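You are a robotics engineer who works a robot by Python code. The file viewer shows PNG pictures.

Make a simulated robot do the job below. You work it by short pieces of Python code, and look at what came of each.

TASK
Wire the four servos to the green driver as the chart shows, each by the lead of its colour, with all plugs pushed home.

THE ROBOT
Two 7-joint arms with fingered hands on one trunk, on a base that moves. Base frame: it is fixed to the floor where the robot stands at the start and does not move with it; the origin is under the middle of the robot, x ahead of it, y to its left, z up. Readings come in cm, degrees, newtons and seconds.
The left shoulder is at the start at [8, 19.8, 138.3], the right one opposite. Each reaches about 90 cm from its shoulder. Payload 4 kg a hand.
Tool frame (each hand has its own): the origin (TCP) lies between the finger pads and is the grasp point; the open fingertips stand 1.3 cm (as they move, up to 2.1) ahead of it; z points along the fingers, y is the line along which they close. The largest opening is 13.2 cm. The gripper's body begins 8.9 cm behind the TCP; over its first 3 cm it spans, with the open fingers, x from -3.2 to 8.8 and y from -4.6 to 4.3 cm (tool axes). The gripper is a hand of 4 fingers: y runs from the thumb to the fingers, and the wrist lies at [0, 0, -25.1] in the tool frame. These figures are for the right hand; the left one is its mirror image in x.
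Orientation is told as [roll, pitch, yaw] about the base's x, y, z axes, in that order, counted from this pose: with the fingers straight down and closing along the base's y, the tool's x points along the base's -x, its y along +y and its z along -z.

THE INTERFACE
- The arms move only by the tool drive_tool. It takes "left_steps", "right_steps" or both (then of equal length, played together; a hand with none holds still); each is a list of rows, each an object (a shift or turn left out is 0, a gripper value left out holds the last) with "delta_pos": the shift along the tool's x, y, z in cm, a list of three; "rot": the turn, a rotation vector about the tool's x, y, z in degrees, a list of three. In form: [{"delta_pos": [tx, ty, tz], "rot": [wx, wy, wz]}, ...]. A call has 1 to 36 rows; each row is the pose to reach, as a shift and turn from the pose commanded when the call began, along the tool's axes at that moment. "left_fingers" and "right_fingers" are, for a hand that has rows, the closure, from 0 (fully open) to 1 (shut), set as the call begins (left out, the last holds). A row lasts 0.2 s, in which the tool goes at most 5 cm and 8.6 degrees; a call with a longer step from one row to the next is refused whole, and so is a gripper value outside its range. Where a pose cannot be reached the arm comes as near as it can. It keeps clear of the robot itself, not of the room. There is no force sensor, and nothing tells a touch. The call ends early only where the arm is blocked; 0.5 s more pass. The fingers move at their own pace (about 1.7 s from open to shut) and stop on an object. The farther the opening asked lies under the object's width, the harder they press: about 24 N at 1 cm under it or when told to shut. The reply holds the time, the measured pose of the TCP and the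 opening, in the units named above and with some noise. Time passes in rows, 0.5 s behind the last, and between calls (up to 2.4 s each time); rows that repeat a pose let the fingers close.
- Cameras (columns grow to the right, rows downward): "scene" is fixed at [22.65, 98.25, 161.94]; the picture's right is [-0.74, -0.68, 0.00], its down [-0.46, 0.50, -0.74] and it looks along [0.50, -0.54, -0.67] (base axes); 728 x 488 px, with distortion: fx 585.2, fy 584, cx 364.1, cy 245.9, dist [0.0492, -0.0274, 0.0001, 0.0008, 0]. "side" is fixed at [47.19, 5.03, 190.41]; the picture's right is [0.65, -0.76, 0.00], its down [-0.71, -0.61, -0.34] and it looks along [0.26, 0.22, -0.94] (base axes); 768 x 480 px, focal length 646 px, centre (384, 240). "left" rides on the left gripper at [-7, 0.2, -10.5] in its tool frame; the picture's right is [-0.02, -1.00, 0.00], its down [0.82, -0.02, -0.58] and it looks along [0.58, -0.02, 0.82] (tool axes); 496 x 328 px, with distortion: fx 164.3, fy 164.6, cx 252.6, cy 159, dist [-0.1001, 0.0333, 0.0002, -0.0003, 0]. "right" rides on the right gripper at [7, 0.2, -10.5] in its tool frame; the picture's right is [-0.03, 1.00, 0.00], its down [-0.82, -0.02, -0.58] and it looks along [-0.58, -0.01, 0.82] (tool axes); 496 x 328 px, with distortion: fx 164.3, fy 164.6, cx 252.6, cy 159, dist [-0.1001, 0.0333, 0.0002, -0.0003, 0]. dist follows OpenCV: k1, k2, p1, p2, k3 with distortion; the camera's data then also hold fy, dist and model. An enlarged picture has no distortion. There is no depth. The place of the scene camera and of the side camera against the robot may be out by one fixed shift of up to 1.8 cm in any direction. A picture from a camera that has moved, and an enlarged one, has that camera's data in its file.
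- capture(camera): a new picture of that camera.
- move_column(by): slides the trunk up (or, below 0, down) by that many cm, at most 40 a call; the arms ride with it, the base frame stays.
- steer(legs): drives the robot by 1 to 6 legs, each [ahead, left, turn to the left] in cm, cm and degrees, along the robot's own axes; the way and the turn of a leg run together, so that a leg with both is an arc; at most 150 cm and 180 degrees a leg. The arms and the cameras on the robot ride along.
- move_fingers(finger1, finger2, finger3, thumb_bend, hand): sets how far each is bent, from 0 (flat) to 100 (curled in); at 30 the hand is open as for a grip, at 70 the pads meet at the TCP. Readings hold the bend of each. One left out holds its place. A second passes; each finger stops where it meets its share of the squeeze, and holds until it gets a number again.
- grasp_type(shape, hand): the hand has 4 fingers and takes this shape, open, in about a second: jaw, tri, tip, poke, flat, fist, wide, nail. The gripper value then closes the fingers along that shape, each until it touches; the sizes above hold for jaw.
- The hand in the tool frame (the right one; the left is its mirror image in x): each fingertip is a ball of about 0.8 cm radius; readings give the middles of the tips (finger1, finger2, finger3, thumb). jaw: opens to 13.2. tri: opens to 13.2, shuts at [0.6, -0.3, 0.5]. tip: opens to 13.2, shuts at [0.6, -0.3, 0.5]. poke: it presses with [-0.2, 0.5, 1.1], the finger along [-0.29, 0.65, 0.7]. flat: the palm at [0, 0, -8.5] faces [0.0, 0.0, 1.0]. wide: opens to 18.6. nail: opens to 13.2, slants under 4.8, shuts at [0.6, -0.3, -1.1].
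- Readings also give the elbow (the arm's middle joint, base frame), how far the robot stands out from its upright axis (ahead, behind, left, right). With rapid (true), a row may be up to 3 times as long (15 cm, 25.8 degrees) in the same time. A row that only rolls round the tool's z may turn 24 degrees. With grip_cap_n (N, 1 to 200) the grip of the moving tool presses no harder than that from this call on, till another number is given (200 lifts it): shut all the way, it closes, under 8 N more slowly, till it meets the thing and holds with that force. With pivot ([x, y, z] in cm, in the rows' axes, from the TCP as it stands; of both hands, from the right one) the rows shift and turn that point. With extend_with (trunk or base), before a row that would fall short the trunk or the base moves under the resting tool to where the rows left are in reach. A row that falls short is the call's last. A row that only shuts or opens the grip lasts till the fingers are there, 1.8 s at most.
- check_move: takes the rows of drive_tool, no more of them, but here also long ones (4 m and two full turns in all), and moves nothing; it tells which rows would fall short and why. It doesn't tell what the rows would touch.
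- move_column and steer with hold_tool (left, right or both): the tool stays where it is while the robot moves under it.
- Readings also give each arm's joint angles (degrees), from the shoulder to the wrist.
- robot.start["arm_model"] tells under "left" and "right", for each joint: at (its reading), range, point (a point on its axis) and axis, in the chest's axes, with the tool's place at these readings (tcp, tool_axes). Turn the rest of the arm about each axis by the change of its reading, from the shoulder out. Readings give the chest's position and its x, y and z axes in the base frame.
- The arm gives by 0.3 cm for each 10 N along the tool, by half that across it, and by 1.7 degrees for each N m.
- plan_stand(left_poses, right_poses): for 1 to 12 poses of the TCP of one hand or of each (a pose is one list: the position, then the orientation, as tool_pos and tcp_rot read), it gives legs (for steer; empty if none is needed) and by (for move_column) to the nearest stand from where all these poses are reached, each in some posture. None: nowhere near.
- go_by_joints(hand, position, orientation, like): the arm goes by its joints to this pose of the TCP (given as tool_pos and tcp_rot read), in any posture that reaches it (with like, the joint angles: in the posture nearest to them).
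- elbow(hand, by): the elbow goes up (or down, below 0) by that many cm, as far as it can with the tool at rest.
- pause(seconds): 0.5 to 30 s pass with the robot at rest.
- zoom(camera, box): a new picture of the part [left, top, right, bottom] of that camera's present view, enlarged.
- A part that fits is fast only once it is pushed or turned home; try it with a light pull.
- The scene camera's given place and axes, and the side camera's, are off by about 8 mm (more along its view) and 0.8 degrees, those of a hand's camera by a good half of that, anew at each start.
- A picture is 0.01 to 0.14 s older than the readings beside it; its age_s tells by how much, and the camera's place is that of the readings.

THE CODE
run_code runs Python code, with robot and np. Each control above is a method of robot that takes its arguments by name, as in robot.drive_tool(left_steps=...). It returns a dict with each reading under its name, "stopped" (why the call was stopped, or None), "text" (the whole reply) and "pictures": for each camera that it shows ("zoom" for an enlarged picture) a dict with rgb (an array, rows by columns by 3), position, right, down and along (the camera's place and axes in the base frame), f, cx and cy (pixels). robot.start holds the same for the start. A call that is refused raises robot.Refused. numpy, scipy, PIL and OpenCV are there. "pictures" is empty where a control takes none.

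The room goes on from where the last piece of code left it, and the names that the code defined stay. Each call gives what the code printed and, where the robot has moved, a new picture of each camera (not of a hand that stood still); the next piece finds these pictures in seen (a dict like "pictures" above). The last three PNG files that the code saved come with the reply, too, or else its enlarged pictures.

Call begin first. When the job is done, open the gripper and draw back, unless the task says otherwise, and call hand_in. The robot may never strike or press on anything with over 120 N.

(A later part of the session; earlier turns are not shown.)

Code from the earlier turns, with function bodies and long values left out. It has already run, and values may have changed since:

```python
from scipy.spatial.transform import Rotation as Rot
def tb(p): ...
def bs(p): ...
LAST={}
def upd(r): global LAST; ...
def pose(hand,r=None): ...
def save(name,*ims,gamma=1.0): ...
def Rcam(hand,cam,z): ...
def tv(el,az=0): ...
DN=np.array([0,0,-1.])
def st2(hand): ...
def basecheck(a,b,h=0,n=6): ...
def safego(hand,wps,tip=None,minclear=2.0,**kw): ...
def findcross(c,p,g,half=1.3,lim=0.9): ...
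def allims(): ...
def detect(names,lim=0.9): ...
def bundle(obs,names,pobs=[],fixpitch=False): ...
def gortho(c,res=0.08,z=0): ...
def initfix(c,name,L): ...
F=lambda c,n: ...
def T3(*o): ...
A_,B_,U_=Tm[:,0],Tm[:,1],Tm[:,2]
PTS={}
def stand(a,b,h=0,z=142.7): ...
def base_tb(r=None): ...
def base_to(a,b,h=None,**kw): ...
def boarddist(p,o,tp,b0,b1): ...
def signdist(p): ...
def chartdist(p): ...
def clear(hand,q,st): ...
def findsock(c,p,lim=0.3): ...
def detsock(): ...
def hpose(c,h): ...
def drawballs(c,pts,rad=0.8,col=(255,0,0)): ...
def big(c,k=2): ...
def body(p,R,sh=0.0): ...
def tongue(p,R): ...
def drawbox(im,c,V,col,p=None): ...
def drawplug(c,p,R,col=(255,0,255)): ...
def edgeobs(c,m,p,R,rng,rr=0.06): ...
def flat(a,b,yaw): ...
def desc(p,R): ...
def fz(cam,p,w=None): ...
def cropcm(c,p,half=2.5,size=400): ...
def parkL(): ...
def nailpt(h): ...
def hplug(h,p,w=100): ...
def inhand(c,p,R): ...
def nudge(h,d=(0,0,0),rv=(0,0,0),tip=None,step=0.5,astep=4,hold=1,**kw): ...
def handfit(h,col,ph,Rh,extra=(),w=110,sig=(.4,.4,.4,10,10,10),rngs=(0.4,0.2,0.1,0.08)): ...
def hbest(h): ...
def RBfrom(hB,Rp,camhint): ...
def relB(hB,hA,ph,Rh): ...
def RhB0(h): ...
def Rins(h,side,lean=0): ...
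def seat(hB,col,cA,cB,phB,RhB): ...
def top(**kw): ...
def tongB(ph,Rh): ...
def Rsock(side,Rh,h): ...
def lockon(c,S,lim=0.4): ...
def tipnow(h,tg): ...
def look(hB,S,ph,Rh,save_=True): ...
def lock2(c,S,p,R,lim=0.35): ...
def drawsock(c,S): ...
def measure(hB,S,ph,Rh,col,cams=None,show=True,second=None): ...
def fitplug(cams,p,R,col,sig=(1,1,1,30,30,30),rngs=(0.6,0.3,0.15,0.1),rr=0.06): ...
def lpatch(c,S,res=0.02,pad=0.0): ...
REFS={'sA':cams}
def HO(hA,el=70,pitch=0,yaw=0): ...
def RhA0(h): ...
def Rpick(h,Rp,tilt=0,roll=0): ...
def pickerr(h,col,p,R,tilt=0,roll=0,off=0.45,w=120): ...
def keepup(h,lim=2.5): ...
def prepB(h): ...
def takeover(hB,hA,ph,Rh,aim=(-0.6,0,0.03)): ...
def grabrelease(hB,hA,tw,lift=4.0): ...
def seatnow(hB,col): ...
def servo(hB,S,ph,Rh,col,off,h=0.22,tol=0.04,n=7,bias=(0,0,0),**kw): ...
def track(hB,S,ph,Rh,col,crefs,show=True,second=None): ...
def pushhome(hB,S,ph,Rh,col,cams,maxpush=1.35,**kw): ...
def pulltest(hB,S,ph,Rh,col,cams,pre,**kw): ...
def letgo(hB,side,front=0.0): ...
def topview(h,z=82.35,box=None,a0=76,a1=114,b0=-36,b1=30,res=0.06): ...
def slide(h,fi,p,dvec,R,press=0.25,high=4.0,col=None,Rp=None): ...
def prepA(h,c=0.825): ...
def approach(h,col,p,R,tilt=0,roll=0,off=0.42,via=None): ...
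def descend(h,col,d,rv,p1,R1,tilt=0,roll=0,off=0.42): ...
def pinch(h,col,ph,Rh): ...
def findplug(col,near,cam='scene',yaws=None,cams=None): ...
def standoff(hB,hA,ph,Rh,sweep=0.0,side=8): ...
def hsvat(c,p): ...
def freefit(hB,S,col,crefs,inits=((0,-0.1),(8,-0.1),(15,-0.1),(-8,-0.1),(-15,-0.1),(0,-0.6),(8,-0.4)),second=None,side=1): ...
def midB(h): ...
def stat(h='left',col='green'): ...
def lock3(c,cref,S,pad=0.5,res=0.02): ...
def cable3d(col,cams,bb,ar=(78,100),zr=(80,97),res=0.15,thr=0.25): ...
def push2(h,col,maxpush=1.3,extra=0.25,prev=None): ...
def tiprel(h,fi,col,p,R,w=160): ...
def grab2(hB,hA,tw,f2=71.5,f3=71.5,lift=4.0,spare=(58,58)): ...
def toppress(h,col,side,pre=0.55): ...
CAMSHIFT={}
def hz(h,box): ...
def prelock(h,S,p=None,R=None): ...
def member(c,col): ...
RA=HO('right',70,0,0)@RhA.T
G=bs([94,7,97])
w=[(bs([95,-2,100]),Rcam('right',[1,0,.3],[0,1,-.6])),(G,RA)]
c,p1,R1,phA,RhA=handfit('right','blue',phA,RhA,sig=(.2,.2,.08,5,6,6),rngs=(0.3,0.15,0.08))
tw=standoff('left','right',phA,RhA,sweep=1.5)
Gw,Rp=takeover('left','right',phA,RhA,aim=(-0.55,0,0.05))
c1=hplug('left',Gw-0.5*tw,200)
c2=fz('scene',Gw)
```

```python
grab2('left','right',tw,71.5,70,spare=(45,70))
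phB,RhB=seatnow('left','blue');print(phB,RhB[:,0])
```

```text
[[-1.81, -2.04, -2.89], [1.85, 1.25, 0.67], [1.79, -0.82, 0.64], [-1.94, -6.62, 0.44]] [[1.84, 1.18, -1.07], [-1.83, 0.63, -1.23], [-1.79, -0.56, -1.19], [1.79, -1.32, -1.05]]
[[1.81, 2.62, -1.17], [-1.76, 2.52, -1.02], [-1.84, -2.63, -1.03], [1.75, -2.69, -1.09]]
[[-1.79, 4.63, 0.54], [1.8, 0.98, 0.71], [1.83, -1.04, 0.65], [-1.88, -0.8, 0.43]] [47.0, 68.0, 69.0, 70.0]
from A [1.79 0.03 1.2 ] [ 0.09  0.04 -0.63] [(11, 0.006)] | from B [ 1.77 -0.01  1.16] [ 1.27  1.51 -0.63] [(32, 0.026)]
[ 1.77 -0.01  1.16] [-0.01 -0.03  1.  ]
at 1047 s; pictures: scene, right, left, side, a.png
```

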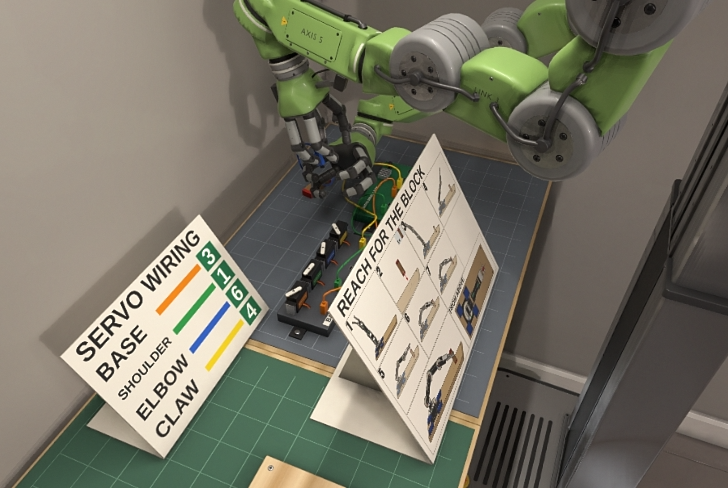

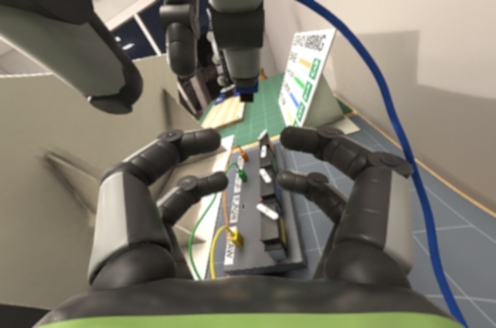

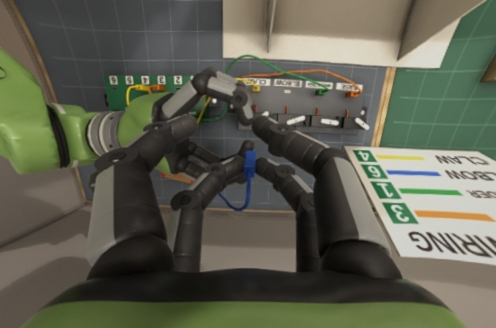

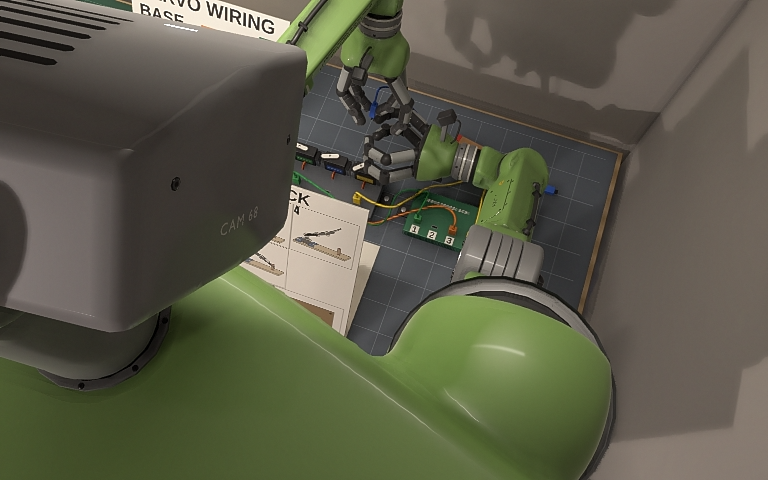

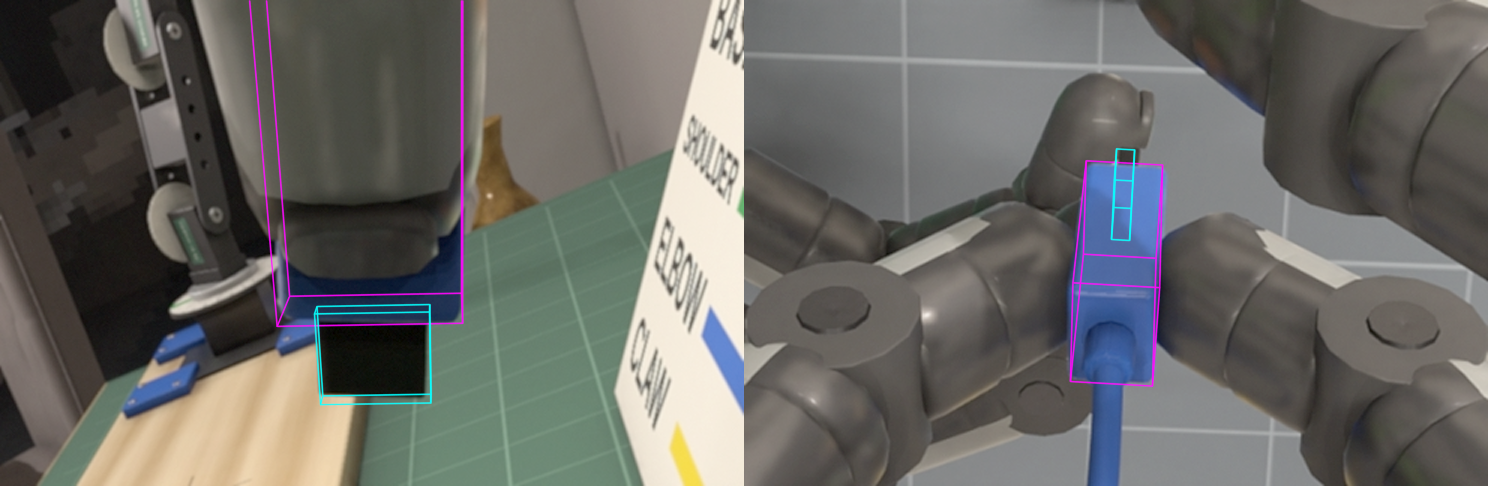

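```python
S=PTS['sC'];pa,Ra=pose('right')
RO=Rcam('right',[0.1,0,1],[0,1,-.45])
safego('right',[(pa-6*B_,None),(bs([87,-2,97]),RO)],step=2);st2('right')
Rh_=RhB@Rot.from_rotvec([0,-1.2,0],degrees=True).as_matrix();print(Rh_[:,0])
RI=Rsock(1,Rh_,'left');tg=tongB(phB,RhB)
w=[(bs([92,12,97]),Rcam('left',[-1,1,0],DN)),(bs([88,13,94]),RI)]
safego('left',w,tip=tg,step=2,hold=1);top(hold_tool='both');keepup('left',9)
safego('left',[(S+[0,0,5.5],RI)],tip=tg,step=1.5,hold=1,minclear=1.5);keepup('left',9);st2('left');print(LAST['left_fingertips'])
```

```text
right tcp [87.01 -1.89 97.1 ] q [  11.  -26.   63.   46.  106. -123.   38.] chest z 140.38 ('right', (6.7, 'wrist'))
[-0.01 -0.01  1.  ]
chest 142.67
elbow (6.4, 'palm')
elbow (5.7, 'palm')
left tcp [86.8  14.88 90.89] q [ -11.  -40.   92.   32.   32. -101. -135.] chest z 143.23 ('sign', (5.7, 'palm'))
[[-1.79, 4.63, 0.54], [1.8, 0.98, 0.71], [1.83, -1.04, 0.65], [-1.88, -0.8, 0.43]]
at 1058 s; pictures: scene, right, left, side
```

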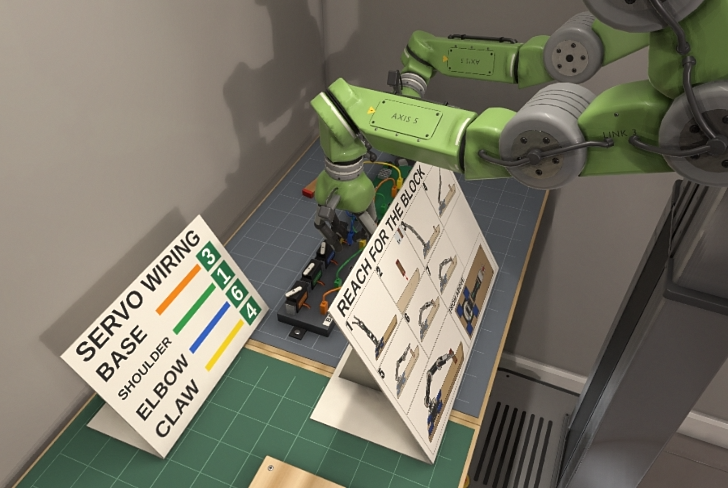

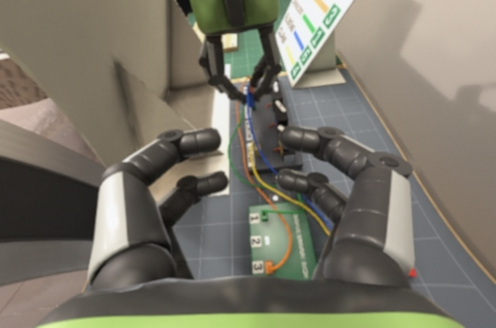

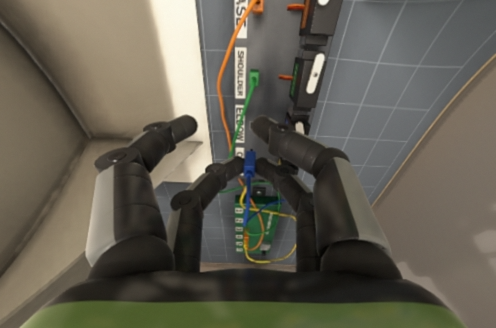

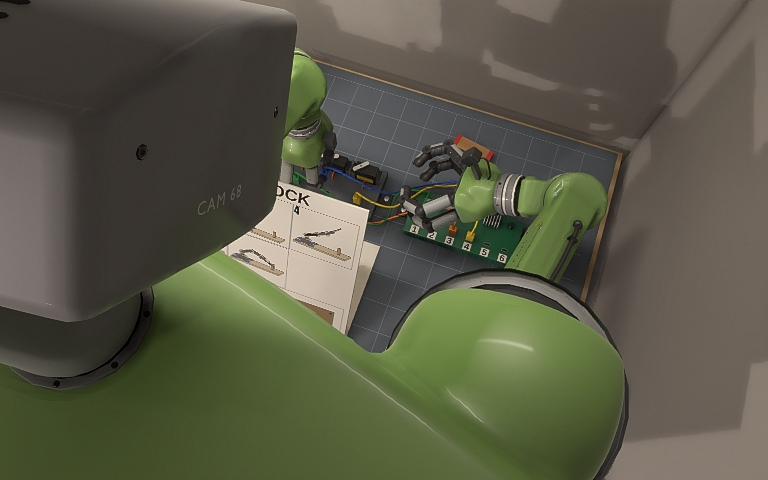

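```python
safego('right',[(bs([84,-2,94]),Rcam('right',[-0.05,0,1],[0,1,-.4]))],step=2);st2('right')
pt,Rt=tipnow('left',tg);nudge('left',S+[0,0,1.3]-pt,step=0.8,hold=2);top(hold_tool='both');keepup('left',9);st2('left')
pb,Rb=hbest('left');prelock('right',S,pb+Rb@phB,Rb@RhB)
off,cams,Rw=measure('left',S,phB,RhB,'blue');print(LAST['left_fingertips'])
c1=hplug('right',S+bs([1.5,0,3.5]),120);save('b',big(c1,1.6)['rgb'],gamma=0.6)
```

```text
right tcp [84.03 -1.84 93.75] q [  13.  -23.   53.   44.  106. -120.   17.] chest z 143.23 ('right', (6.2, 'wrist'))
chest 142.85
elbow (3.0, 'arm4')
left tcp [86.67 15.02 86.24] q [ -11.  -35.   92.   17.   26.  -88. -141.] chest z 143.3 ('sign', (3.0, 'arm4'))
prelock (44, 28.0, [-0.14, 0.03, 0.01])
B (35, 81.3, [0.04, -0.05, 0.03]) [(32, 0.01)] A (44, 29.0, [0.0, 0.0, 0.0]) [(24, 0.012)]
  offset [ 0.03 -0.09  1.08] gap [0.04, 0.04] | B alone [-0.01 -0.05  1.13] reading [-0.08  0.    1.01] t [ 0.04 -0.   -1.  ] w [-0. -1.  0.] seat [ 1.78 -0.01  1.16]
[[-1.79, 4.63, 0.54], [1.8, 0.98, 0.71], [1.83, -1.04, 0.65], [-1.88, -0.8, 0.43]]
at 1062 s; pictures: scene, right, left, side, a.png, b.png
```

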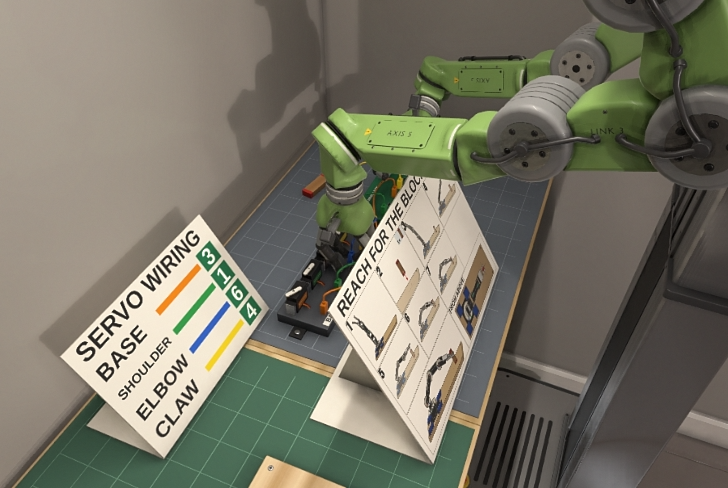

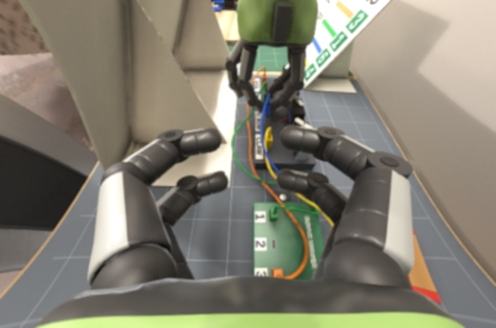

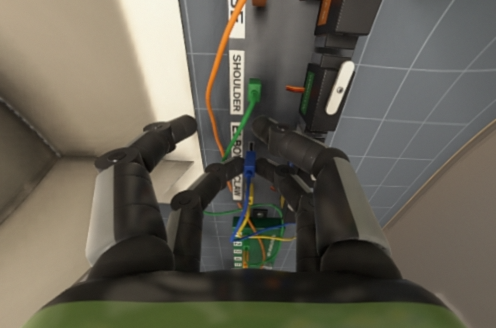

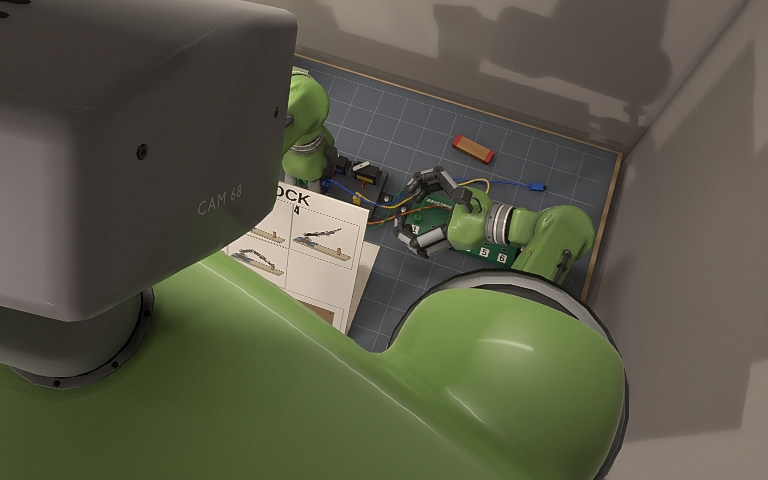

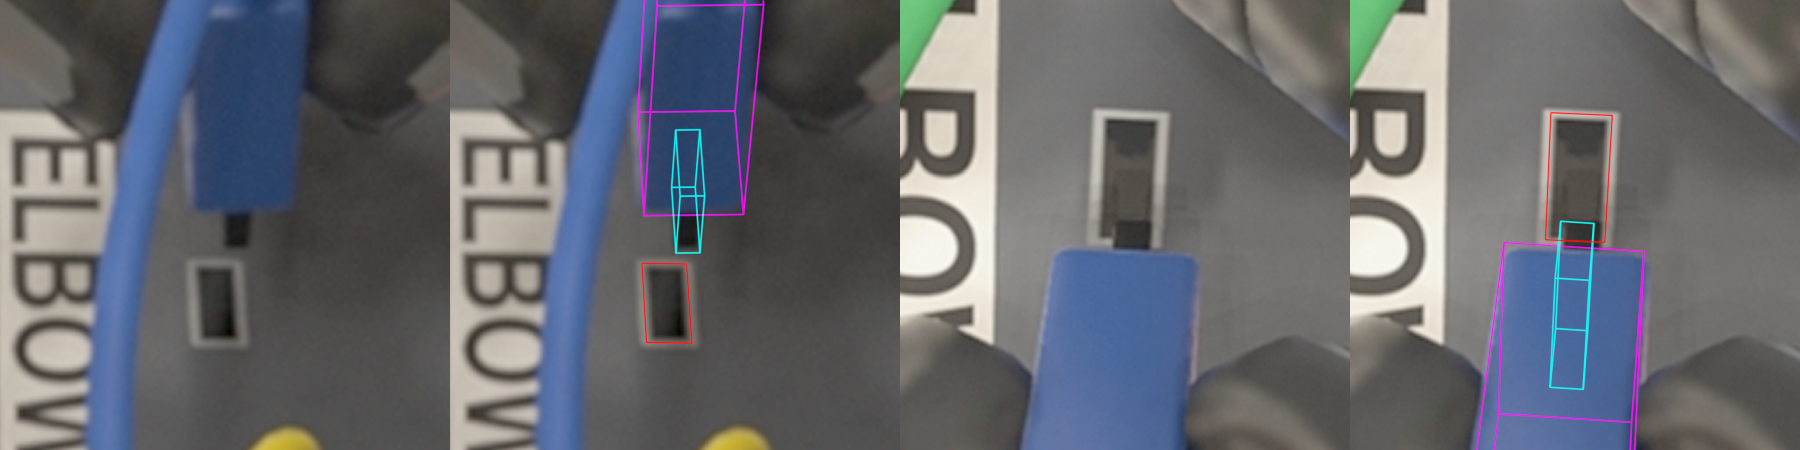

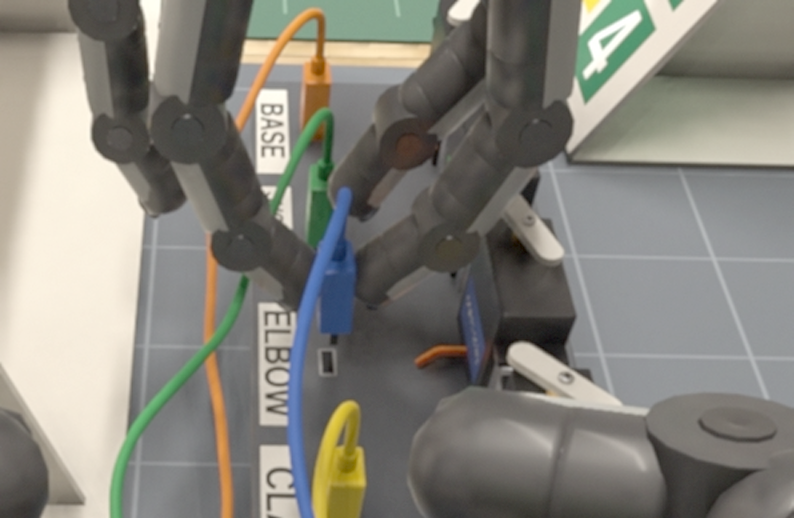

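```python
safego('right',[(bs([88,-2,94.5]),Rcam('right',[0.1,0,1],[0,1,-.4]))],step=2);st2('right')
pb,Rb=hbest('left');prelock('right',S,pb+Rb@phB,Rb@RhB)
off,cams,Rw=measure('left',S,phB,RhB,'blue',show=False)
nudge('left',np.array([0,0,.5])-off,rv=0.8*B_,tip=tg,hold=2)
off,cams,Rw=measure('left',S,phB,RhB,'blue',show=False)
off,cams,ok=servo('left',S,phB,RhB,'blue',off);print(ok);keepup('left',2.0)
off,cams,Rw=measure('left',S,phB,RhB,'blue')
```

```text
right tcp [88.01 -2.1  94.79] q [  12.  -15.   52.   38.  105. -119.   27.] chest z 143.3 ('right', (6.2, 'wrist'))
prelock (44, 31.3, [0.03, 0.13, 0.12])
B (44, 70.9, [-0.02, -0.06, 0.03]) [(32, 0.01)] A (44, 36.5, [0.0, 0.0, 0.0]) [(36, 0.03)]
  offset [-0.03 -0.02  1.31] gap [0.0, 0.0] | B alone [-0.03 -0.05  1.28] reading [-0.07  0.03  1.19] t [ 0.04 -0.   -1.  ] w [-0. -1.  0.] seat [ 1.78 -0.01  1.16]
B (17, 88.7, [0.05, -0.01, 0.0]) [(32, 0.012)] A (31, 31.4, [-0.07, -0.04, -0.03]) [(35, 0.031)]
  offset [-0.05  0.1   0.45] gap [0.0, 0.0] | B alone [-0.04  0.1   0.45] reading [-0.06  0.21  0.28] t [ 0.02  0.   -1.  ] w [-0. -1. -0.] seat [ 1.78 -0.01  1.16]
B (13, 91.5, [0.01, 0.05, -0.03]) [(32, 0.014)] A (27, 22.6, [-0.08, -0.04, -0.03]) [(34, 0.031)]
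  offset [-0.    0.01  0.2 ] gap [0.0, 0.0] | B alone [-0.    0.05  0.27] reading [0.03 0.1  0.16] t [ 0.02  0.   -1.  ] w [-0. -1. -0.] seat [ 1.76 -0.01  1.16]
True
B (13, 92.8, [0.01, 0.05, -0.03]) [(32, 0.016)] A (27, 25.4, [-0.08, -0.04, -0.03]) [(34, 0.028)]
  offset [-0.01  0.01  0.2 ] gap [0.0, 0.0] | B alone [-0.    0.05  0.27] reading [0.03 0.1  0.16] t [ 0.02  0.   -1.  ] w [-0. -1. -0.] seat [ 1.77 -0.01  1.16]
at 1065 s; pictures: scene, right, left, side, a.png
```

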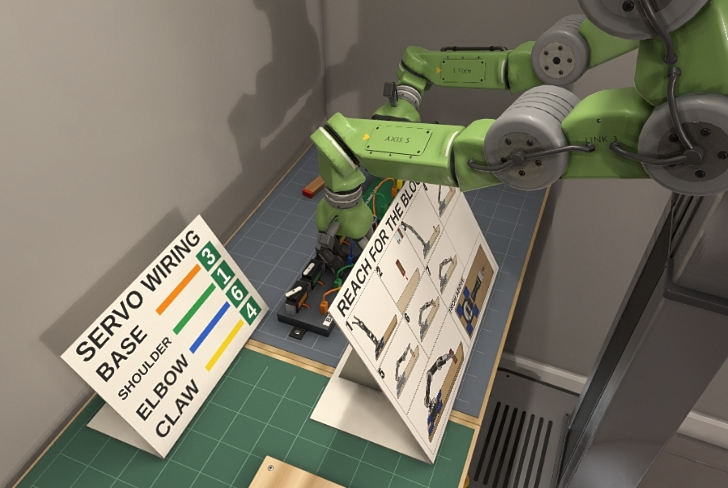

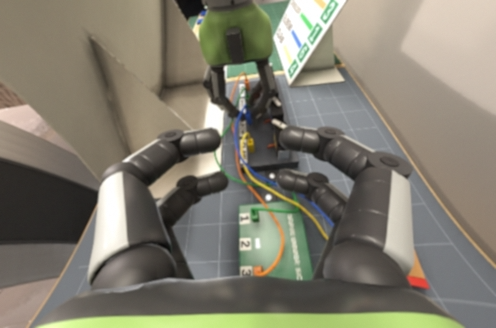

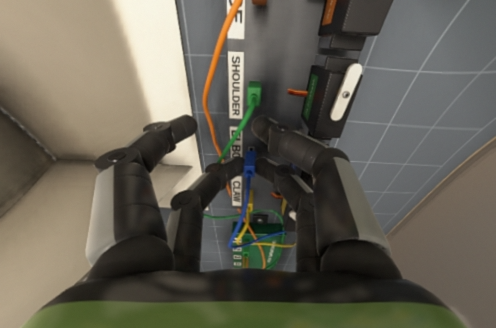

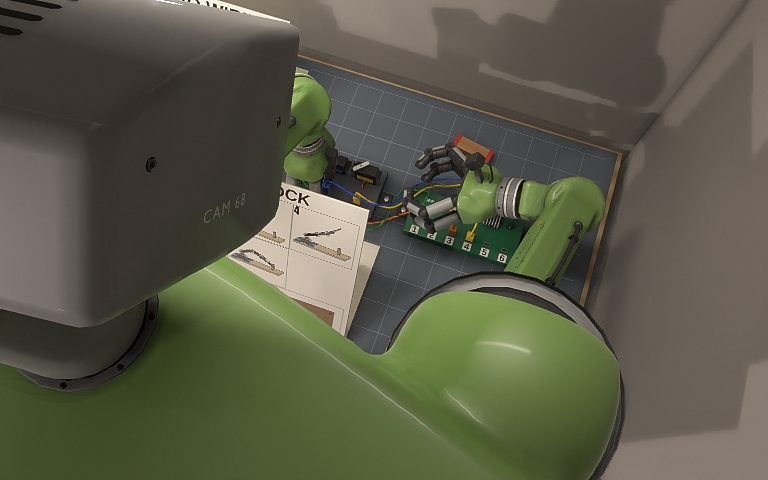

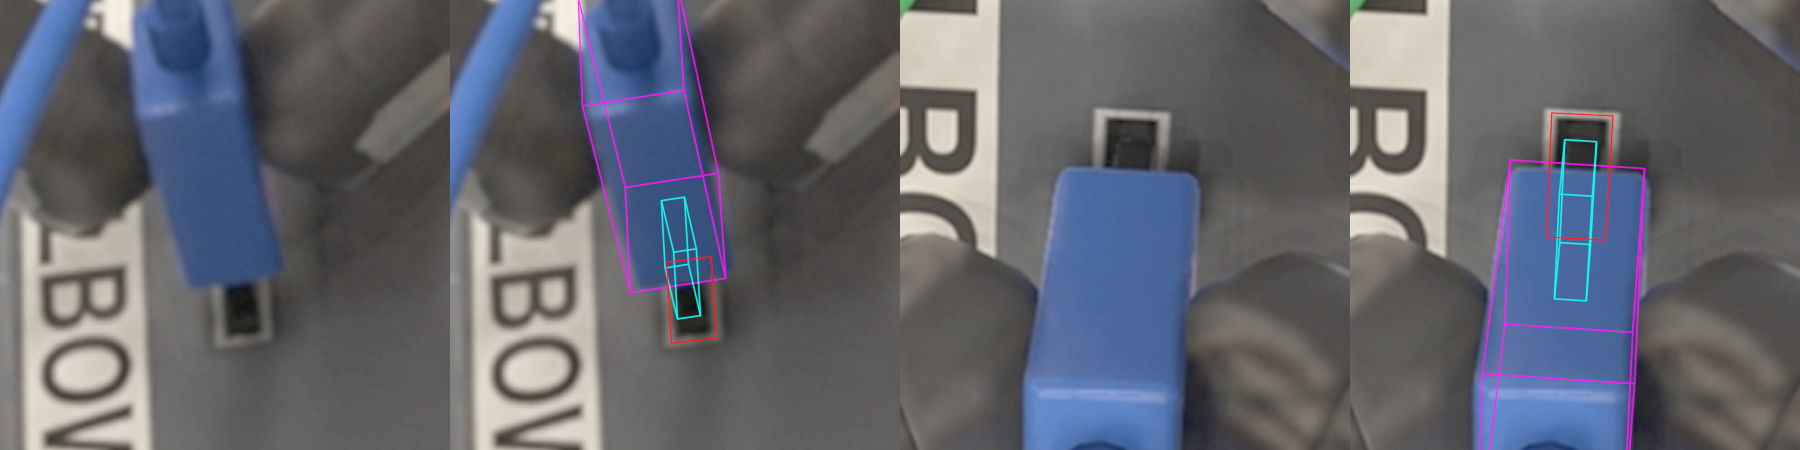

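```python
nudge('left',np.array([0,0,-0.25])-off*[.5,.5,1]+bs([-0.02,0.01,0]),step=.15,hold=2)
o,pre=push2('left','blue',maxpush=0.8);print(tb(o),pre)
```

```text
tongue [ 0.    0.03 -0.18] t [ 0.07  0.03 -1.  ] w [ 0.03 -1.   -0.02] [(35, 0.021), (34, 0.01)] seat [1.81 0.03 1.06] t in hand [-0.03 -0.08  1.  ] (0.058, [-0.03, -0.1, -0.1]) (0.103, [-0.02, -0.01, 0.01])
   tips [[1.87, 1.05, 0.71], [1.78, -0.95, 0.45], [-1.88, -0.8, 0.43]] [47.0, 68.0, 69.0, 70.0] tcp [86.76 15.21 84.89] z [-0.01 -0.01 -1.  ] sign 1.6
tongue [ 0.02  0.02 -0.35] t [ 0.03  0.   -1.  ] w [ 0.03 -1.   -0.  ] [(36, 0.021), (33, 0.01)] seat [1.77 0.05 0.97] t in hand [-0.01 -0.04  1.  ] (0.062, [-0.03, -0.1, -0.1]) (0.11, [0.02, 0.07, -0.05])
   tips [[1.79, 1.1, 0.61], [1.77, -0.88, 0.51], [-1.88, -0.8, 0.43]] [47.0, 68.0, 69.0, 70.0] tcp [86.93 15.07 84.62] z [-0.01 -0.01 -1.  ] sign 1.4
tongue [-0.    0.02 -0.64] t [ 0.01  0.01 -1.  ] w [-0.   -1.   -0.01] [(35, 0.012), (32, 0.032)] seat [1.84 0.02 0.98] t in hand [-0.02 -0.02  1.  ] (0.074, [-0.03, -0.1, -0.1]) (0.115, [-0.02, 0.05, -0.04])
   tips [[1.81, 1.05, 0.63], [1.86, -0.88, 0.62], [-1.88, -0.8, 0.43]] [45.0, 68.0, 68.0, 70.0] tcp [86.9  15.05 84.36] z [-0.01 -0.01 -1.  ] sign 1.0
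elbow (1.8, 'arm4')
tongue [ 0.06 -0.   -0.66] t [ 0.04 -0.01 -1.  ] w [ 0.03 -1.    0.01] [(35, 0.024), (33, 0.012)] seat [ 1.84 -0.1   0.86] t in hand [-0.   -0.05  1.  ] (0.064, [-0.06, -0.02, -0.02]) (0.113, [0.1, -0.04, 0.03])
   tips [[1.81, 1.05, 0.63], [1.78, -1.14, 0.61], [-1.88, -0.8, 0.43]] [45.0, 69.0, 68.0, 70.0] tcp [86.69 15.28 84.25] z [-0.01 -0.01 -1.  ] sign 1.2
[ 0.06 -0.   -0.66] 0.32710396269663766
at 1071 s; pictures: scene, left, side, a.png
```

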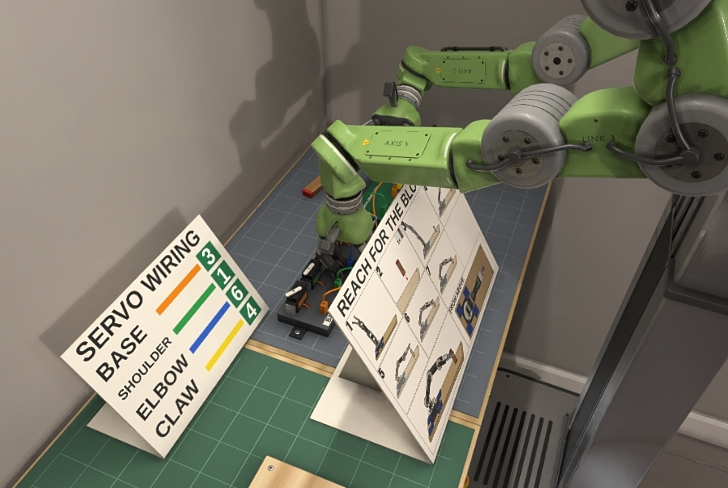

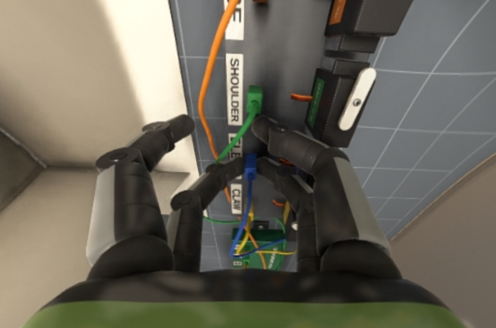

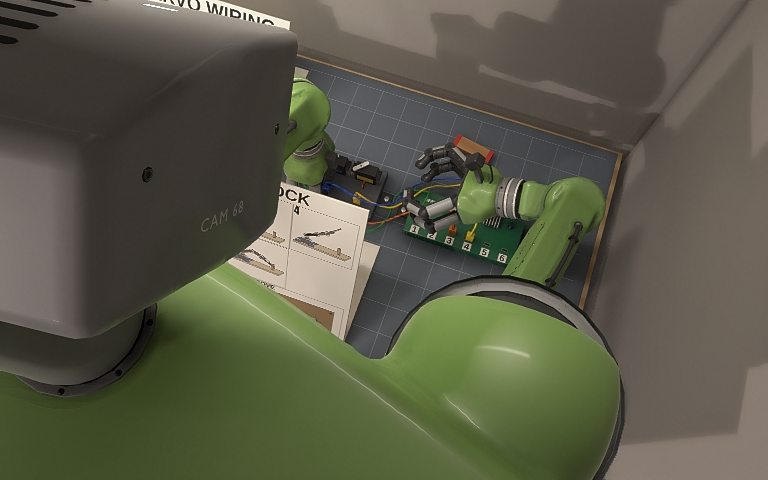

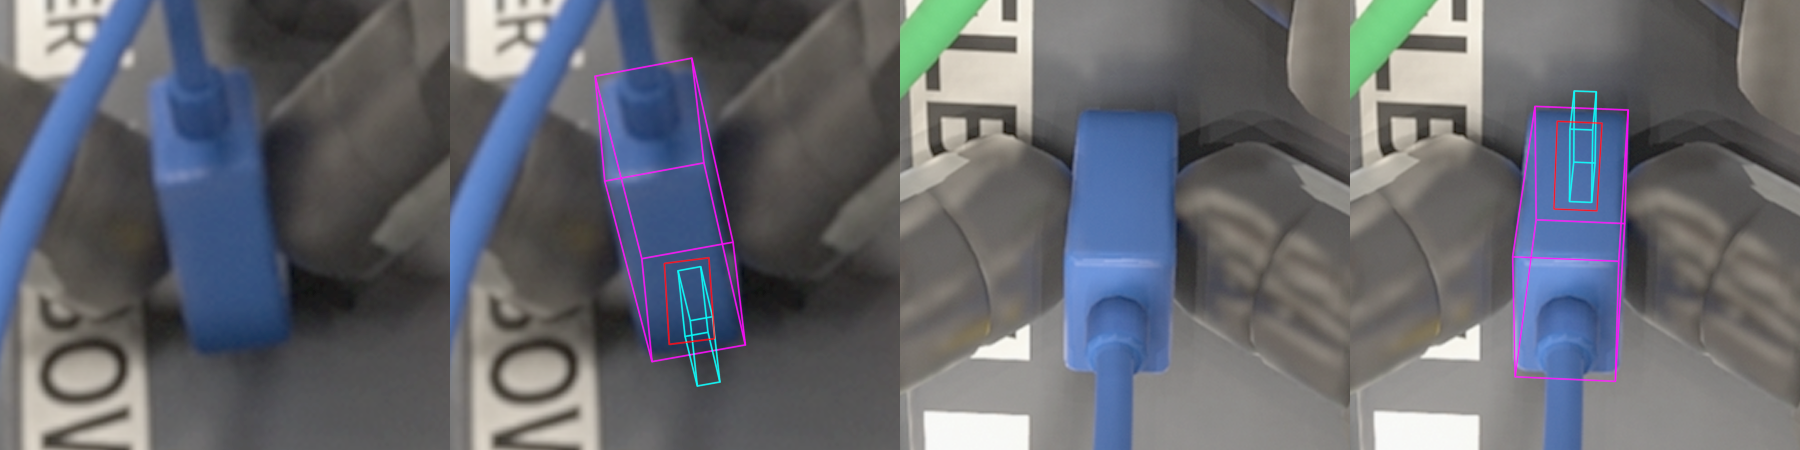

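```python
keepup('left',9)
nudge('left',[0,0,0.2],step=0.1,hold=1)
upd(robot.move_fingers(finger2=64,finger3=66,hand='left'));REFS['sC']=cams
o,Rw,sp,sR=toppress('left','blue',+1)
nudge('left',bs([0,0.3,2.5]),step=0.6);nudge('left',bs([0.5,1.5,7]),step=1);keepup('left',9);st2('left')
c1=hplug('right',S+bs([0,3,1.5]),100);CAMSHIFT.clear()
save('b',big(c1,1.8)['rgb'],gamma=0.7)
```

```text
elbow (1.8, 'arm4')
tongue [ 0.    0.03 -0.64] t [ 0.04  0.03 -1.  ] w [ 0.04 -1.   -0.03] [(37, 0.008), (32, 0.01)] seat [1.96 0.08 3.31] t in hand [-0.04 -0.05  1.  ] (0.058, [-0.1, -0.03, -0.03]) (0.068, [-0.08, -0.01, 0.01])
   tips [[1.84, 1.74, 0.57], [1.85, -1.39, 0.58], [-1.88, -0.8, 0.43]] [45.0, 64.0, 66.0, 70.0] tcp [86.9  15.17 86.48] z [-0.02 -0.01 -1.  ] sign 2.9
balls over the top [-0.07  0.35  1.63]
pressed [0.01 0.51 0.53] [[1.75, 0.95, 0.49], [1.84, -0.67, 0.53]] (1.3, 'arm4')
elbow (2.3, 'arm4')
tongue [ 0.01 -0.   -0.67] t [ 0.01 -0.   -1.  ] w [ 0.01 -1.    0.  ] [(35, 0.01), (32, 0.016)] seat [ 2.34 -0.11  2.98] t in hand [-0.   -0.02  1.  ] (0.073, [-0.1, -0.02, -0.02]) (0.07, [0.04, -0.01, 0.01])
   tips [[1.86, 1.84, 0.48], [1.79, -1.97, 0.58], [-1.88, -0.8, 0.43]] [45.0, 63.0, 63.0, 70.0] tcp [86.64 15.79 86.34] z [-0.02 -0.01 -1.  ] sign 2.4
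elbow (5.8, 'palm')
left tcp [87.32 17.35 95.81] q [  -7.  -42.   96.   42.   41. -119. -130.] chest z 140.92 ('sign', (5.8, 'palm'))
at 1090 s; pictures: scene, left, side, a.png, b.png
```

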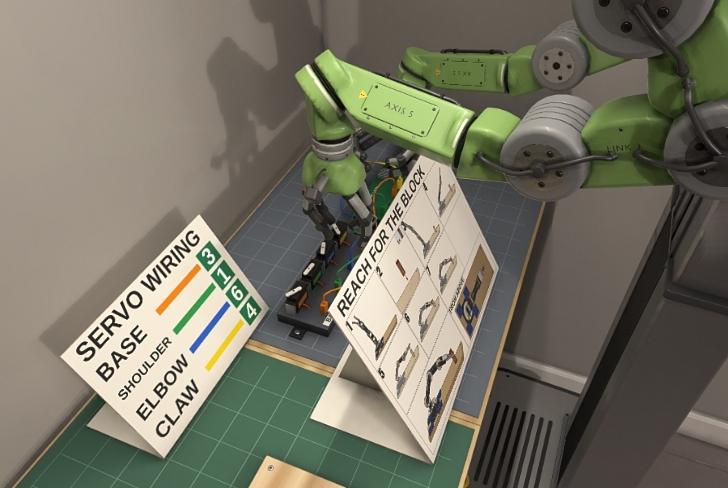

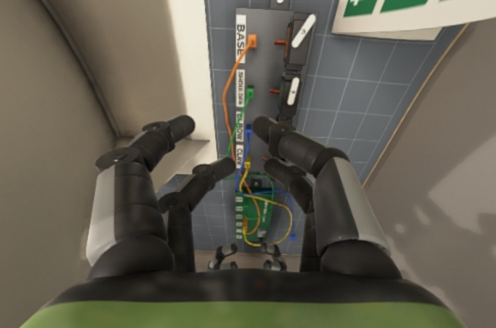

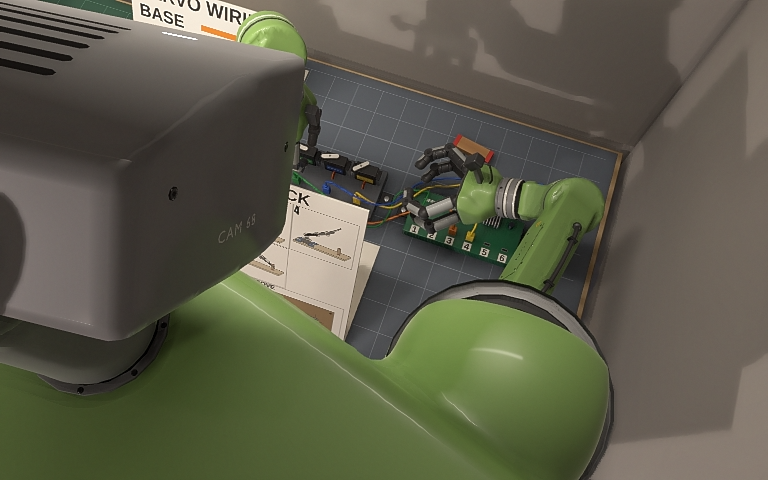

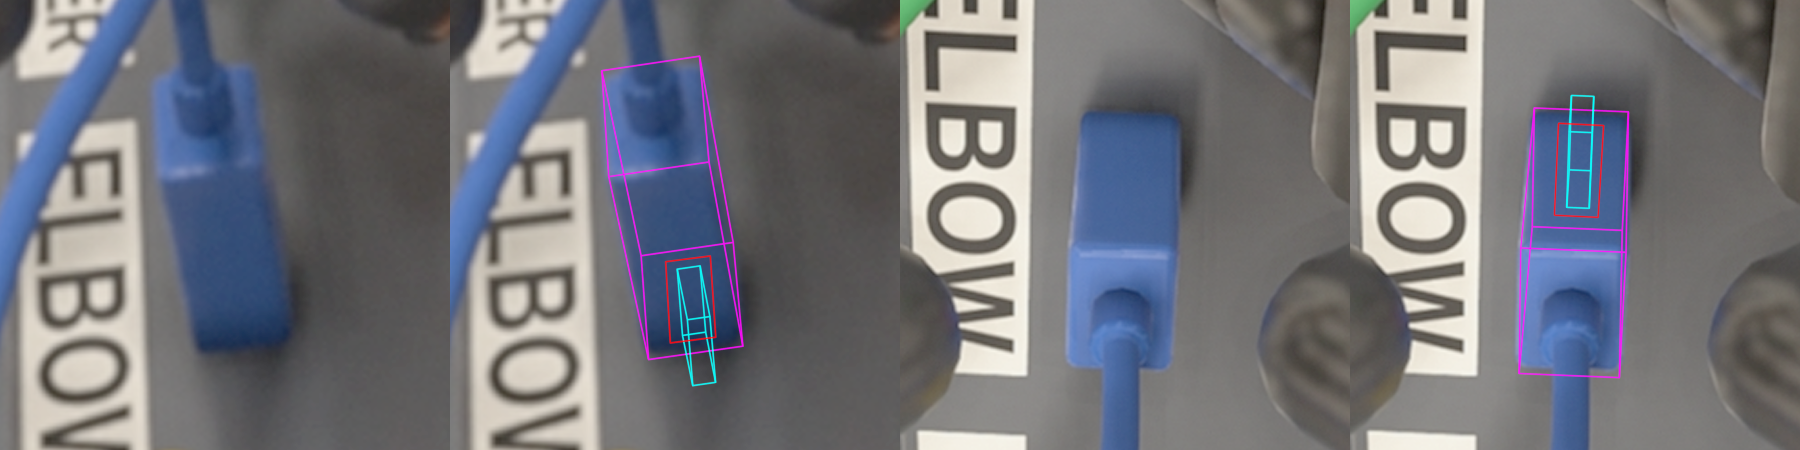

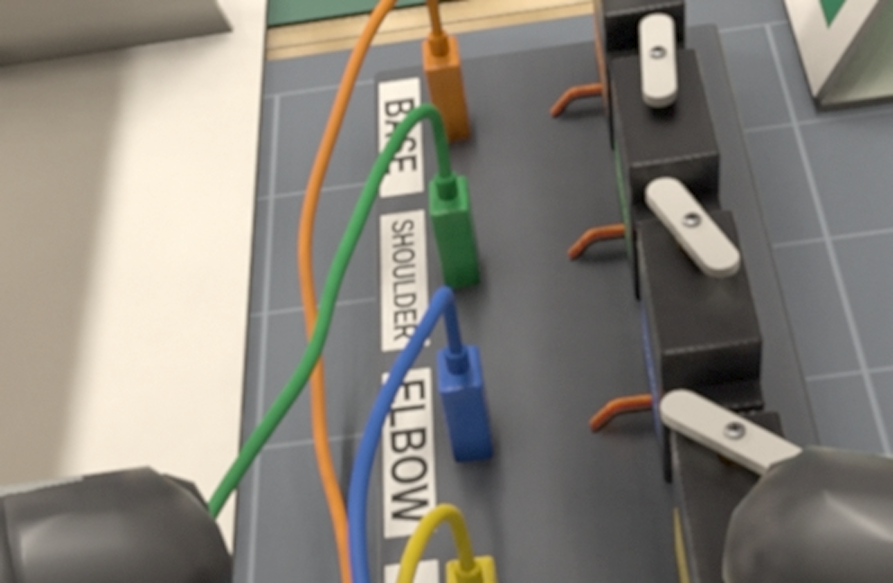

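```python
w=[(bs([88,-6,101]),Rcam('right',[0,1,1],[0,1,-1])),(bs([87,-14,101]),Rcam('right',[-.3,1,0],DN)),(bs([85,-18,101]),Rcam('right',[-1,0,0],DN))]
safego('right',w,step=3);st2('right')
safego('left',[(bs([92,14,102]),None)],step=3);top();keepup('left',6);st2('left')
upd(robot.drive_tool(right_steps=[{}],grip_cap_n=200));upd(robot.grasp_type(shape='jaw',hand='right'))
c1=hz('right',[190,80,390,212]);c2=fz('scene',bs([95,-8,84]),200)
pF,RF,cF=findplug('blue',(101,-23,-90),cams=[hplug('right',bs([101,-23,80.5]),100)])
save('a',big(c1,2)['rgb'],gamma=0.7);save('b',c2['rgb'],drawplug(big(cF,1.5),pF,RF),gamma=0.7)
```

```text
right tcp [ 85.   -18.14 100.94] q [   1.  -37.   77.   72.   60. -148.  -32.] chest z 141.69 ('right', (13.0, 'knuckle'))
chest 141.95
left tcp [ 91.73  14.03 103.71] q [ -11.  -24.   90.   42.   54. -139. -113.] chest z 141.95 ('sign', (9.2, 'knuckle'))
blue pos [101.09 -22.3   80.55] t [ 0.24 -0.97 -0.  ] n [ 0. -0.  1.] [(42, 0.011)]
at 1099 s; pictures: scene, right, left, side, a.png, b.png
```

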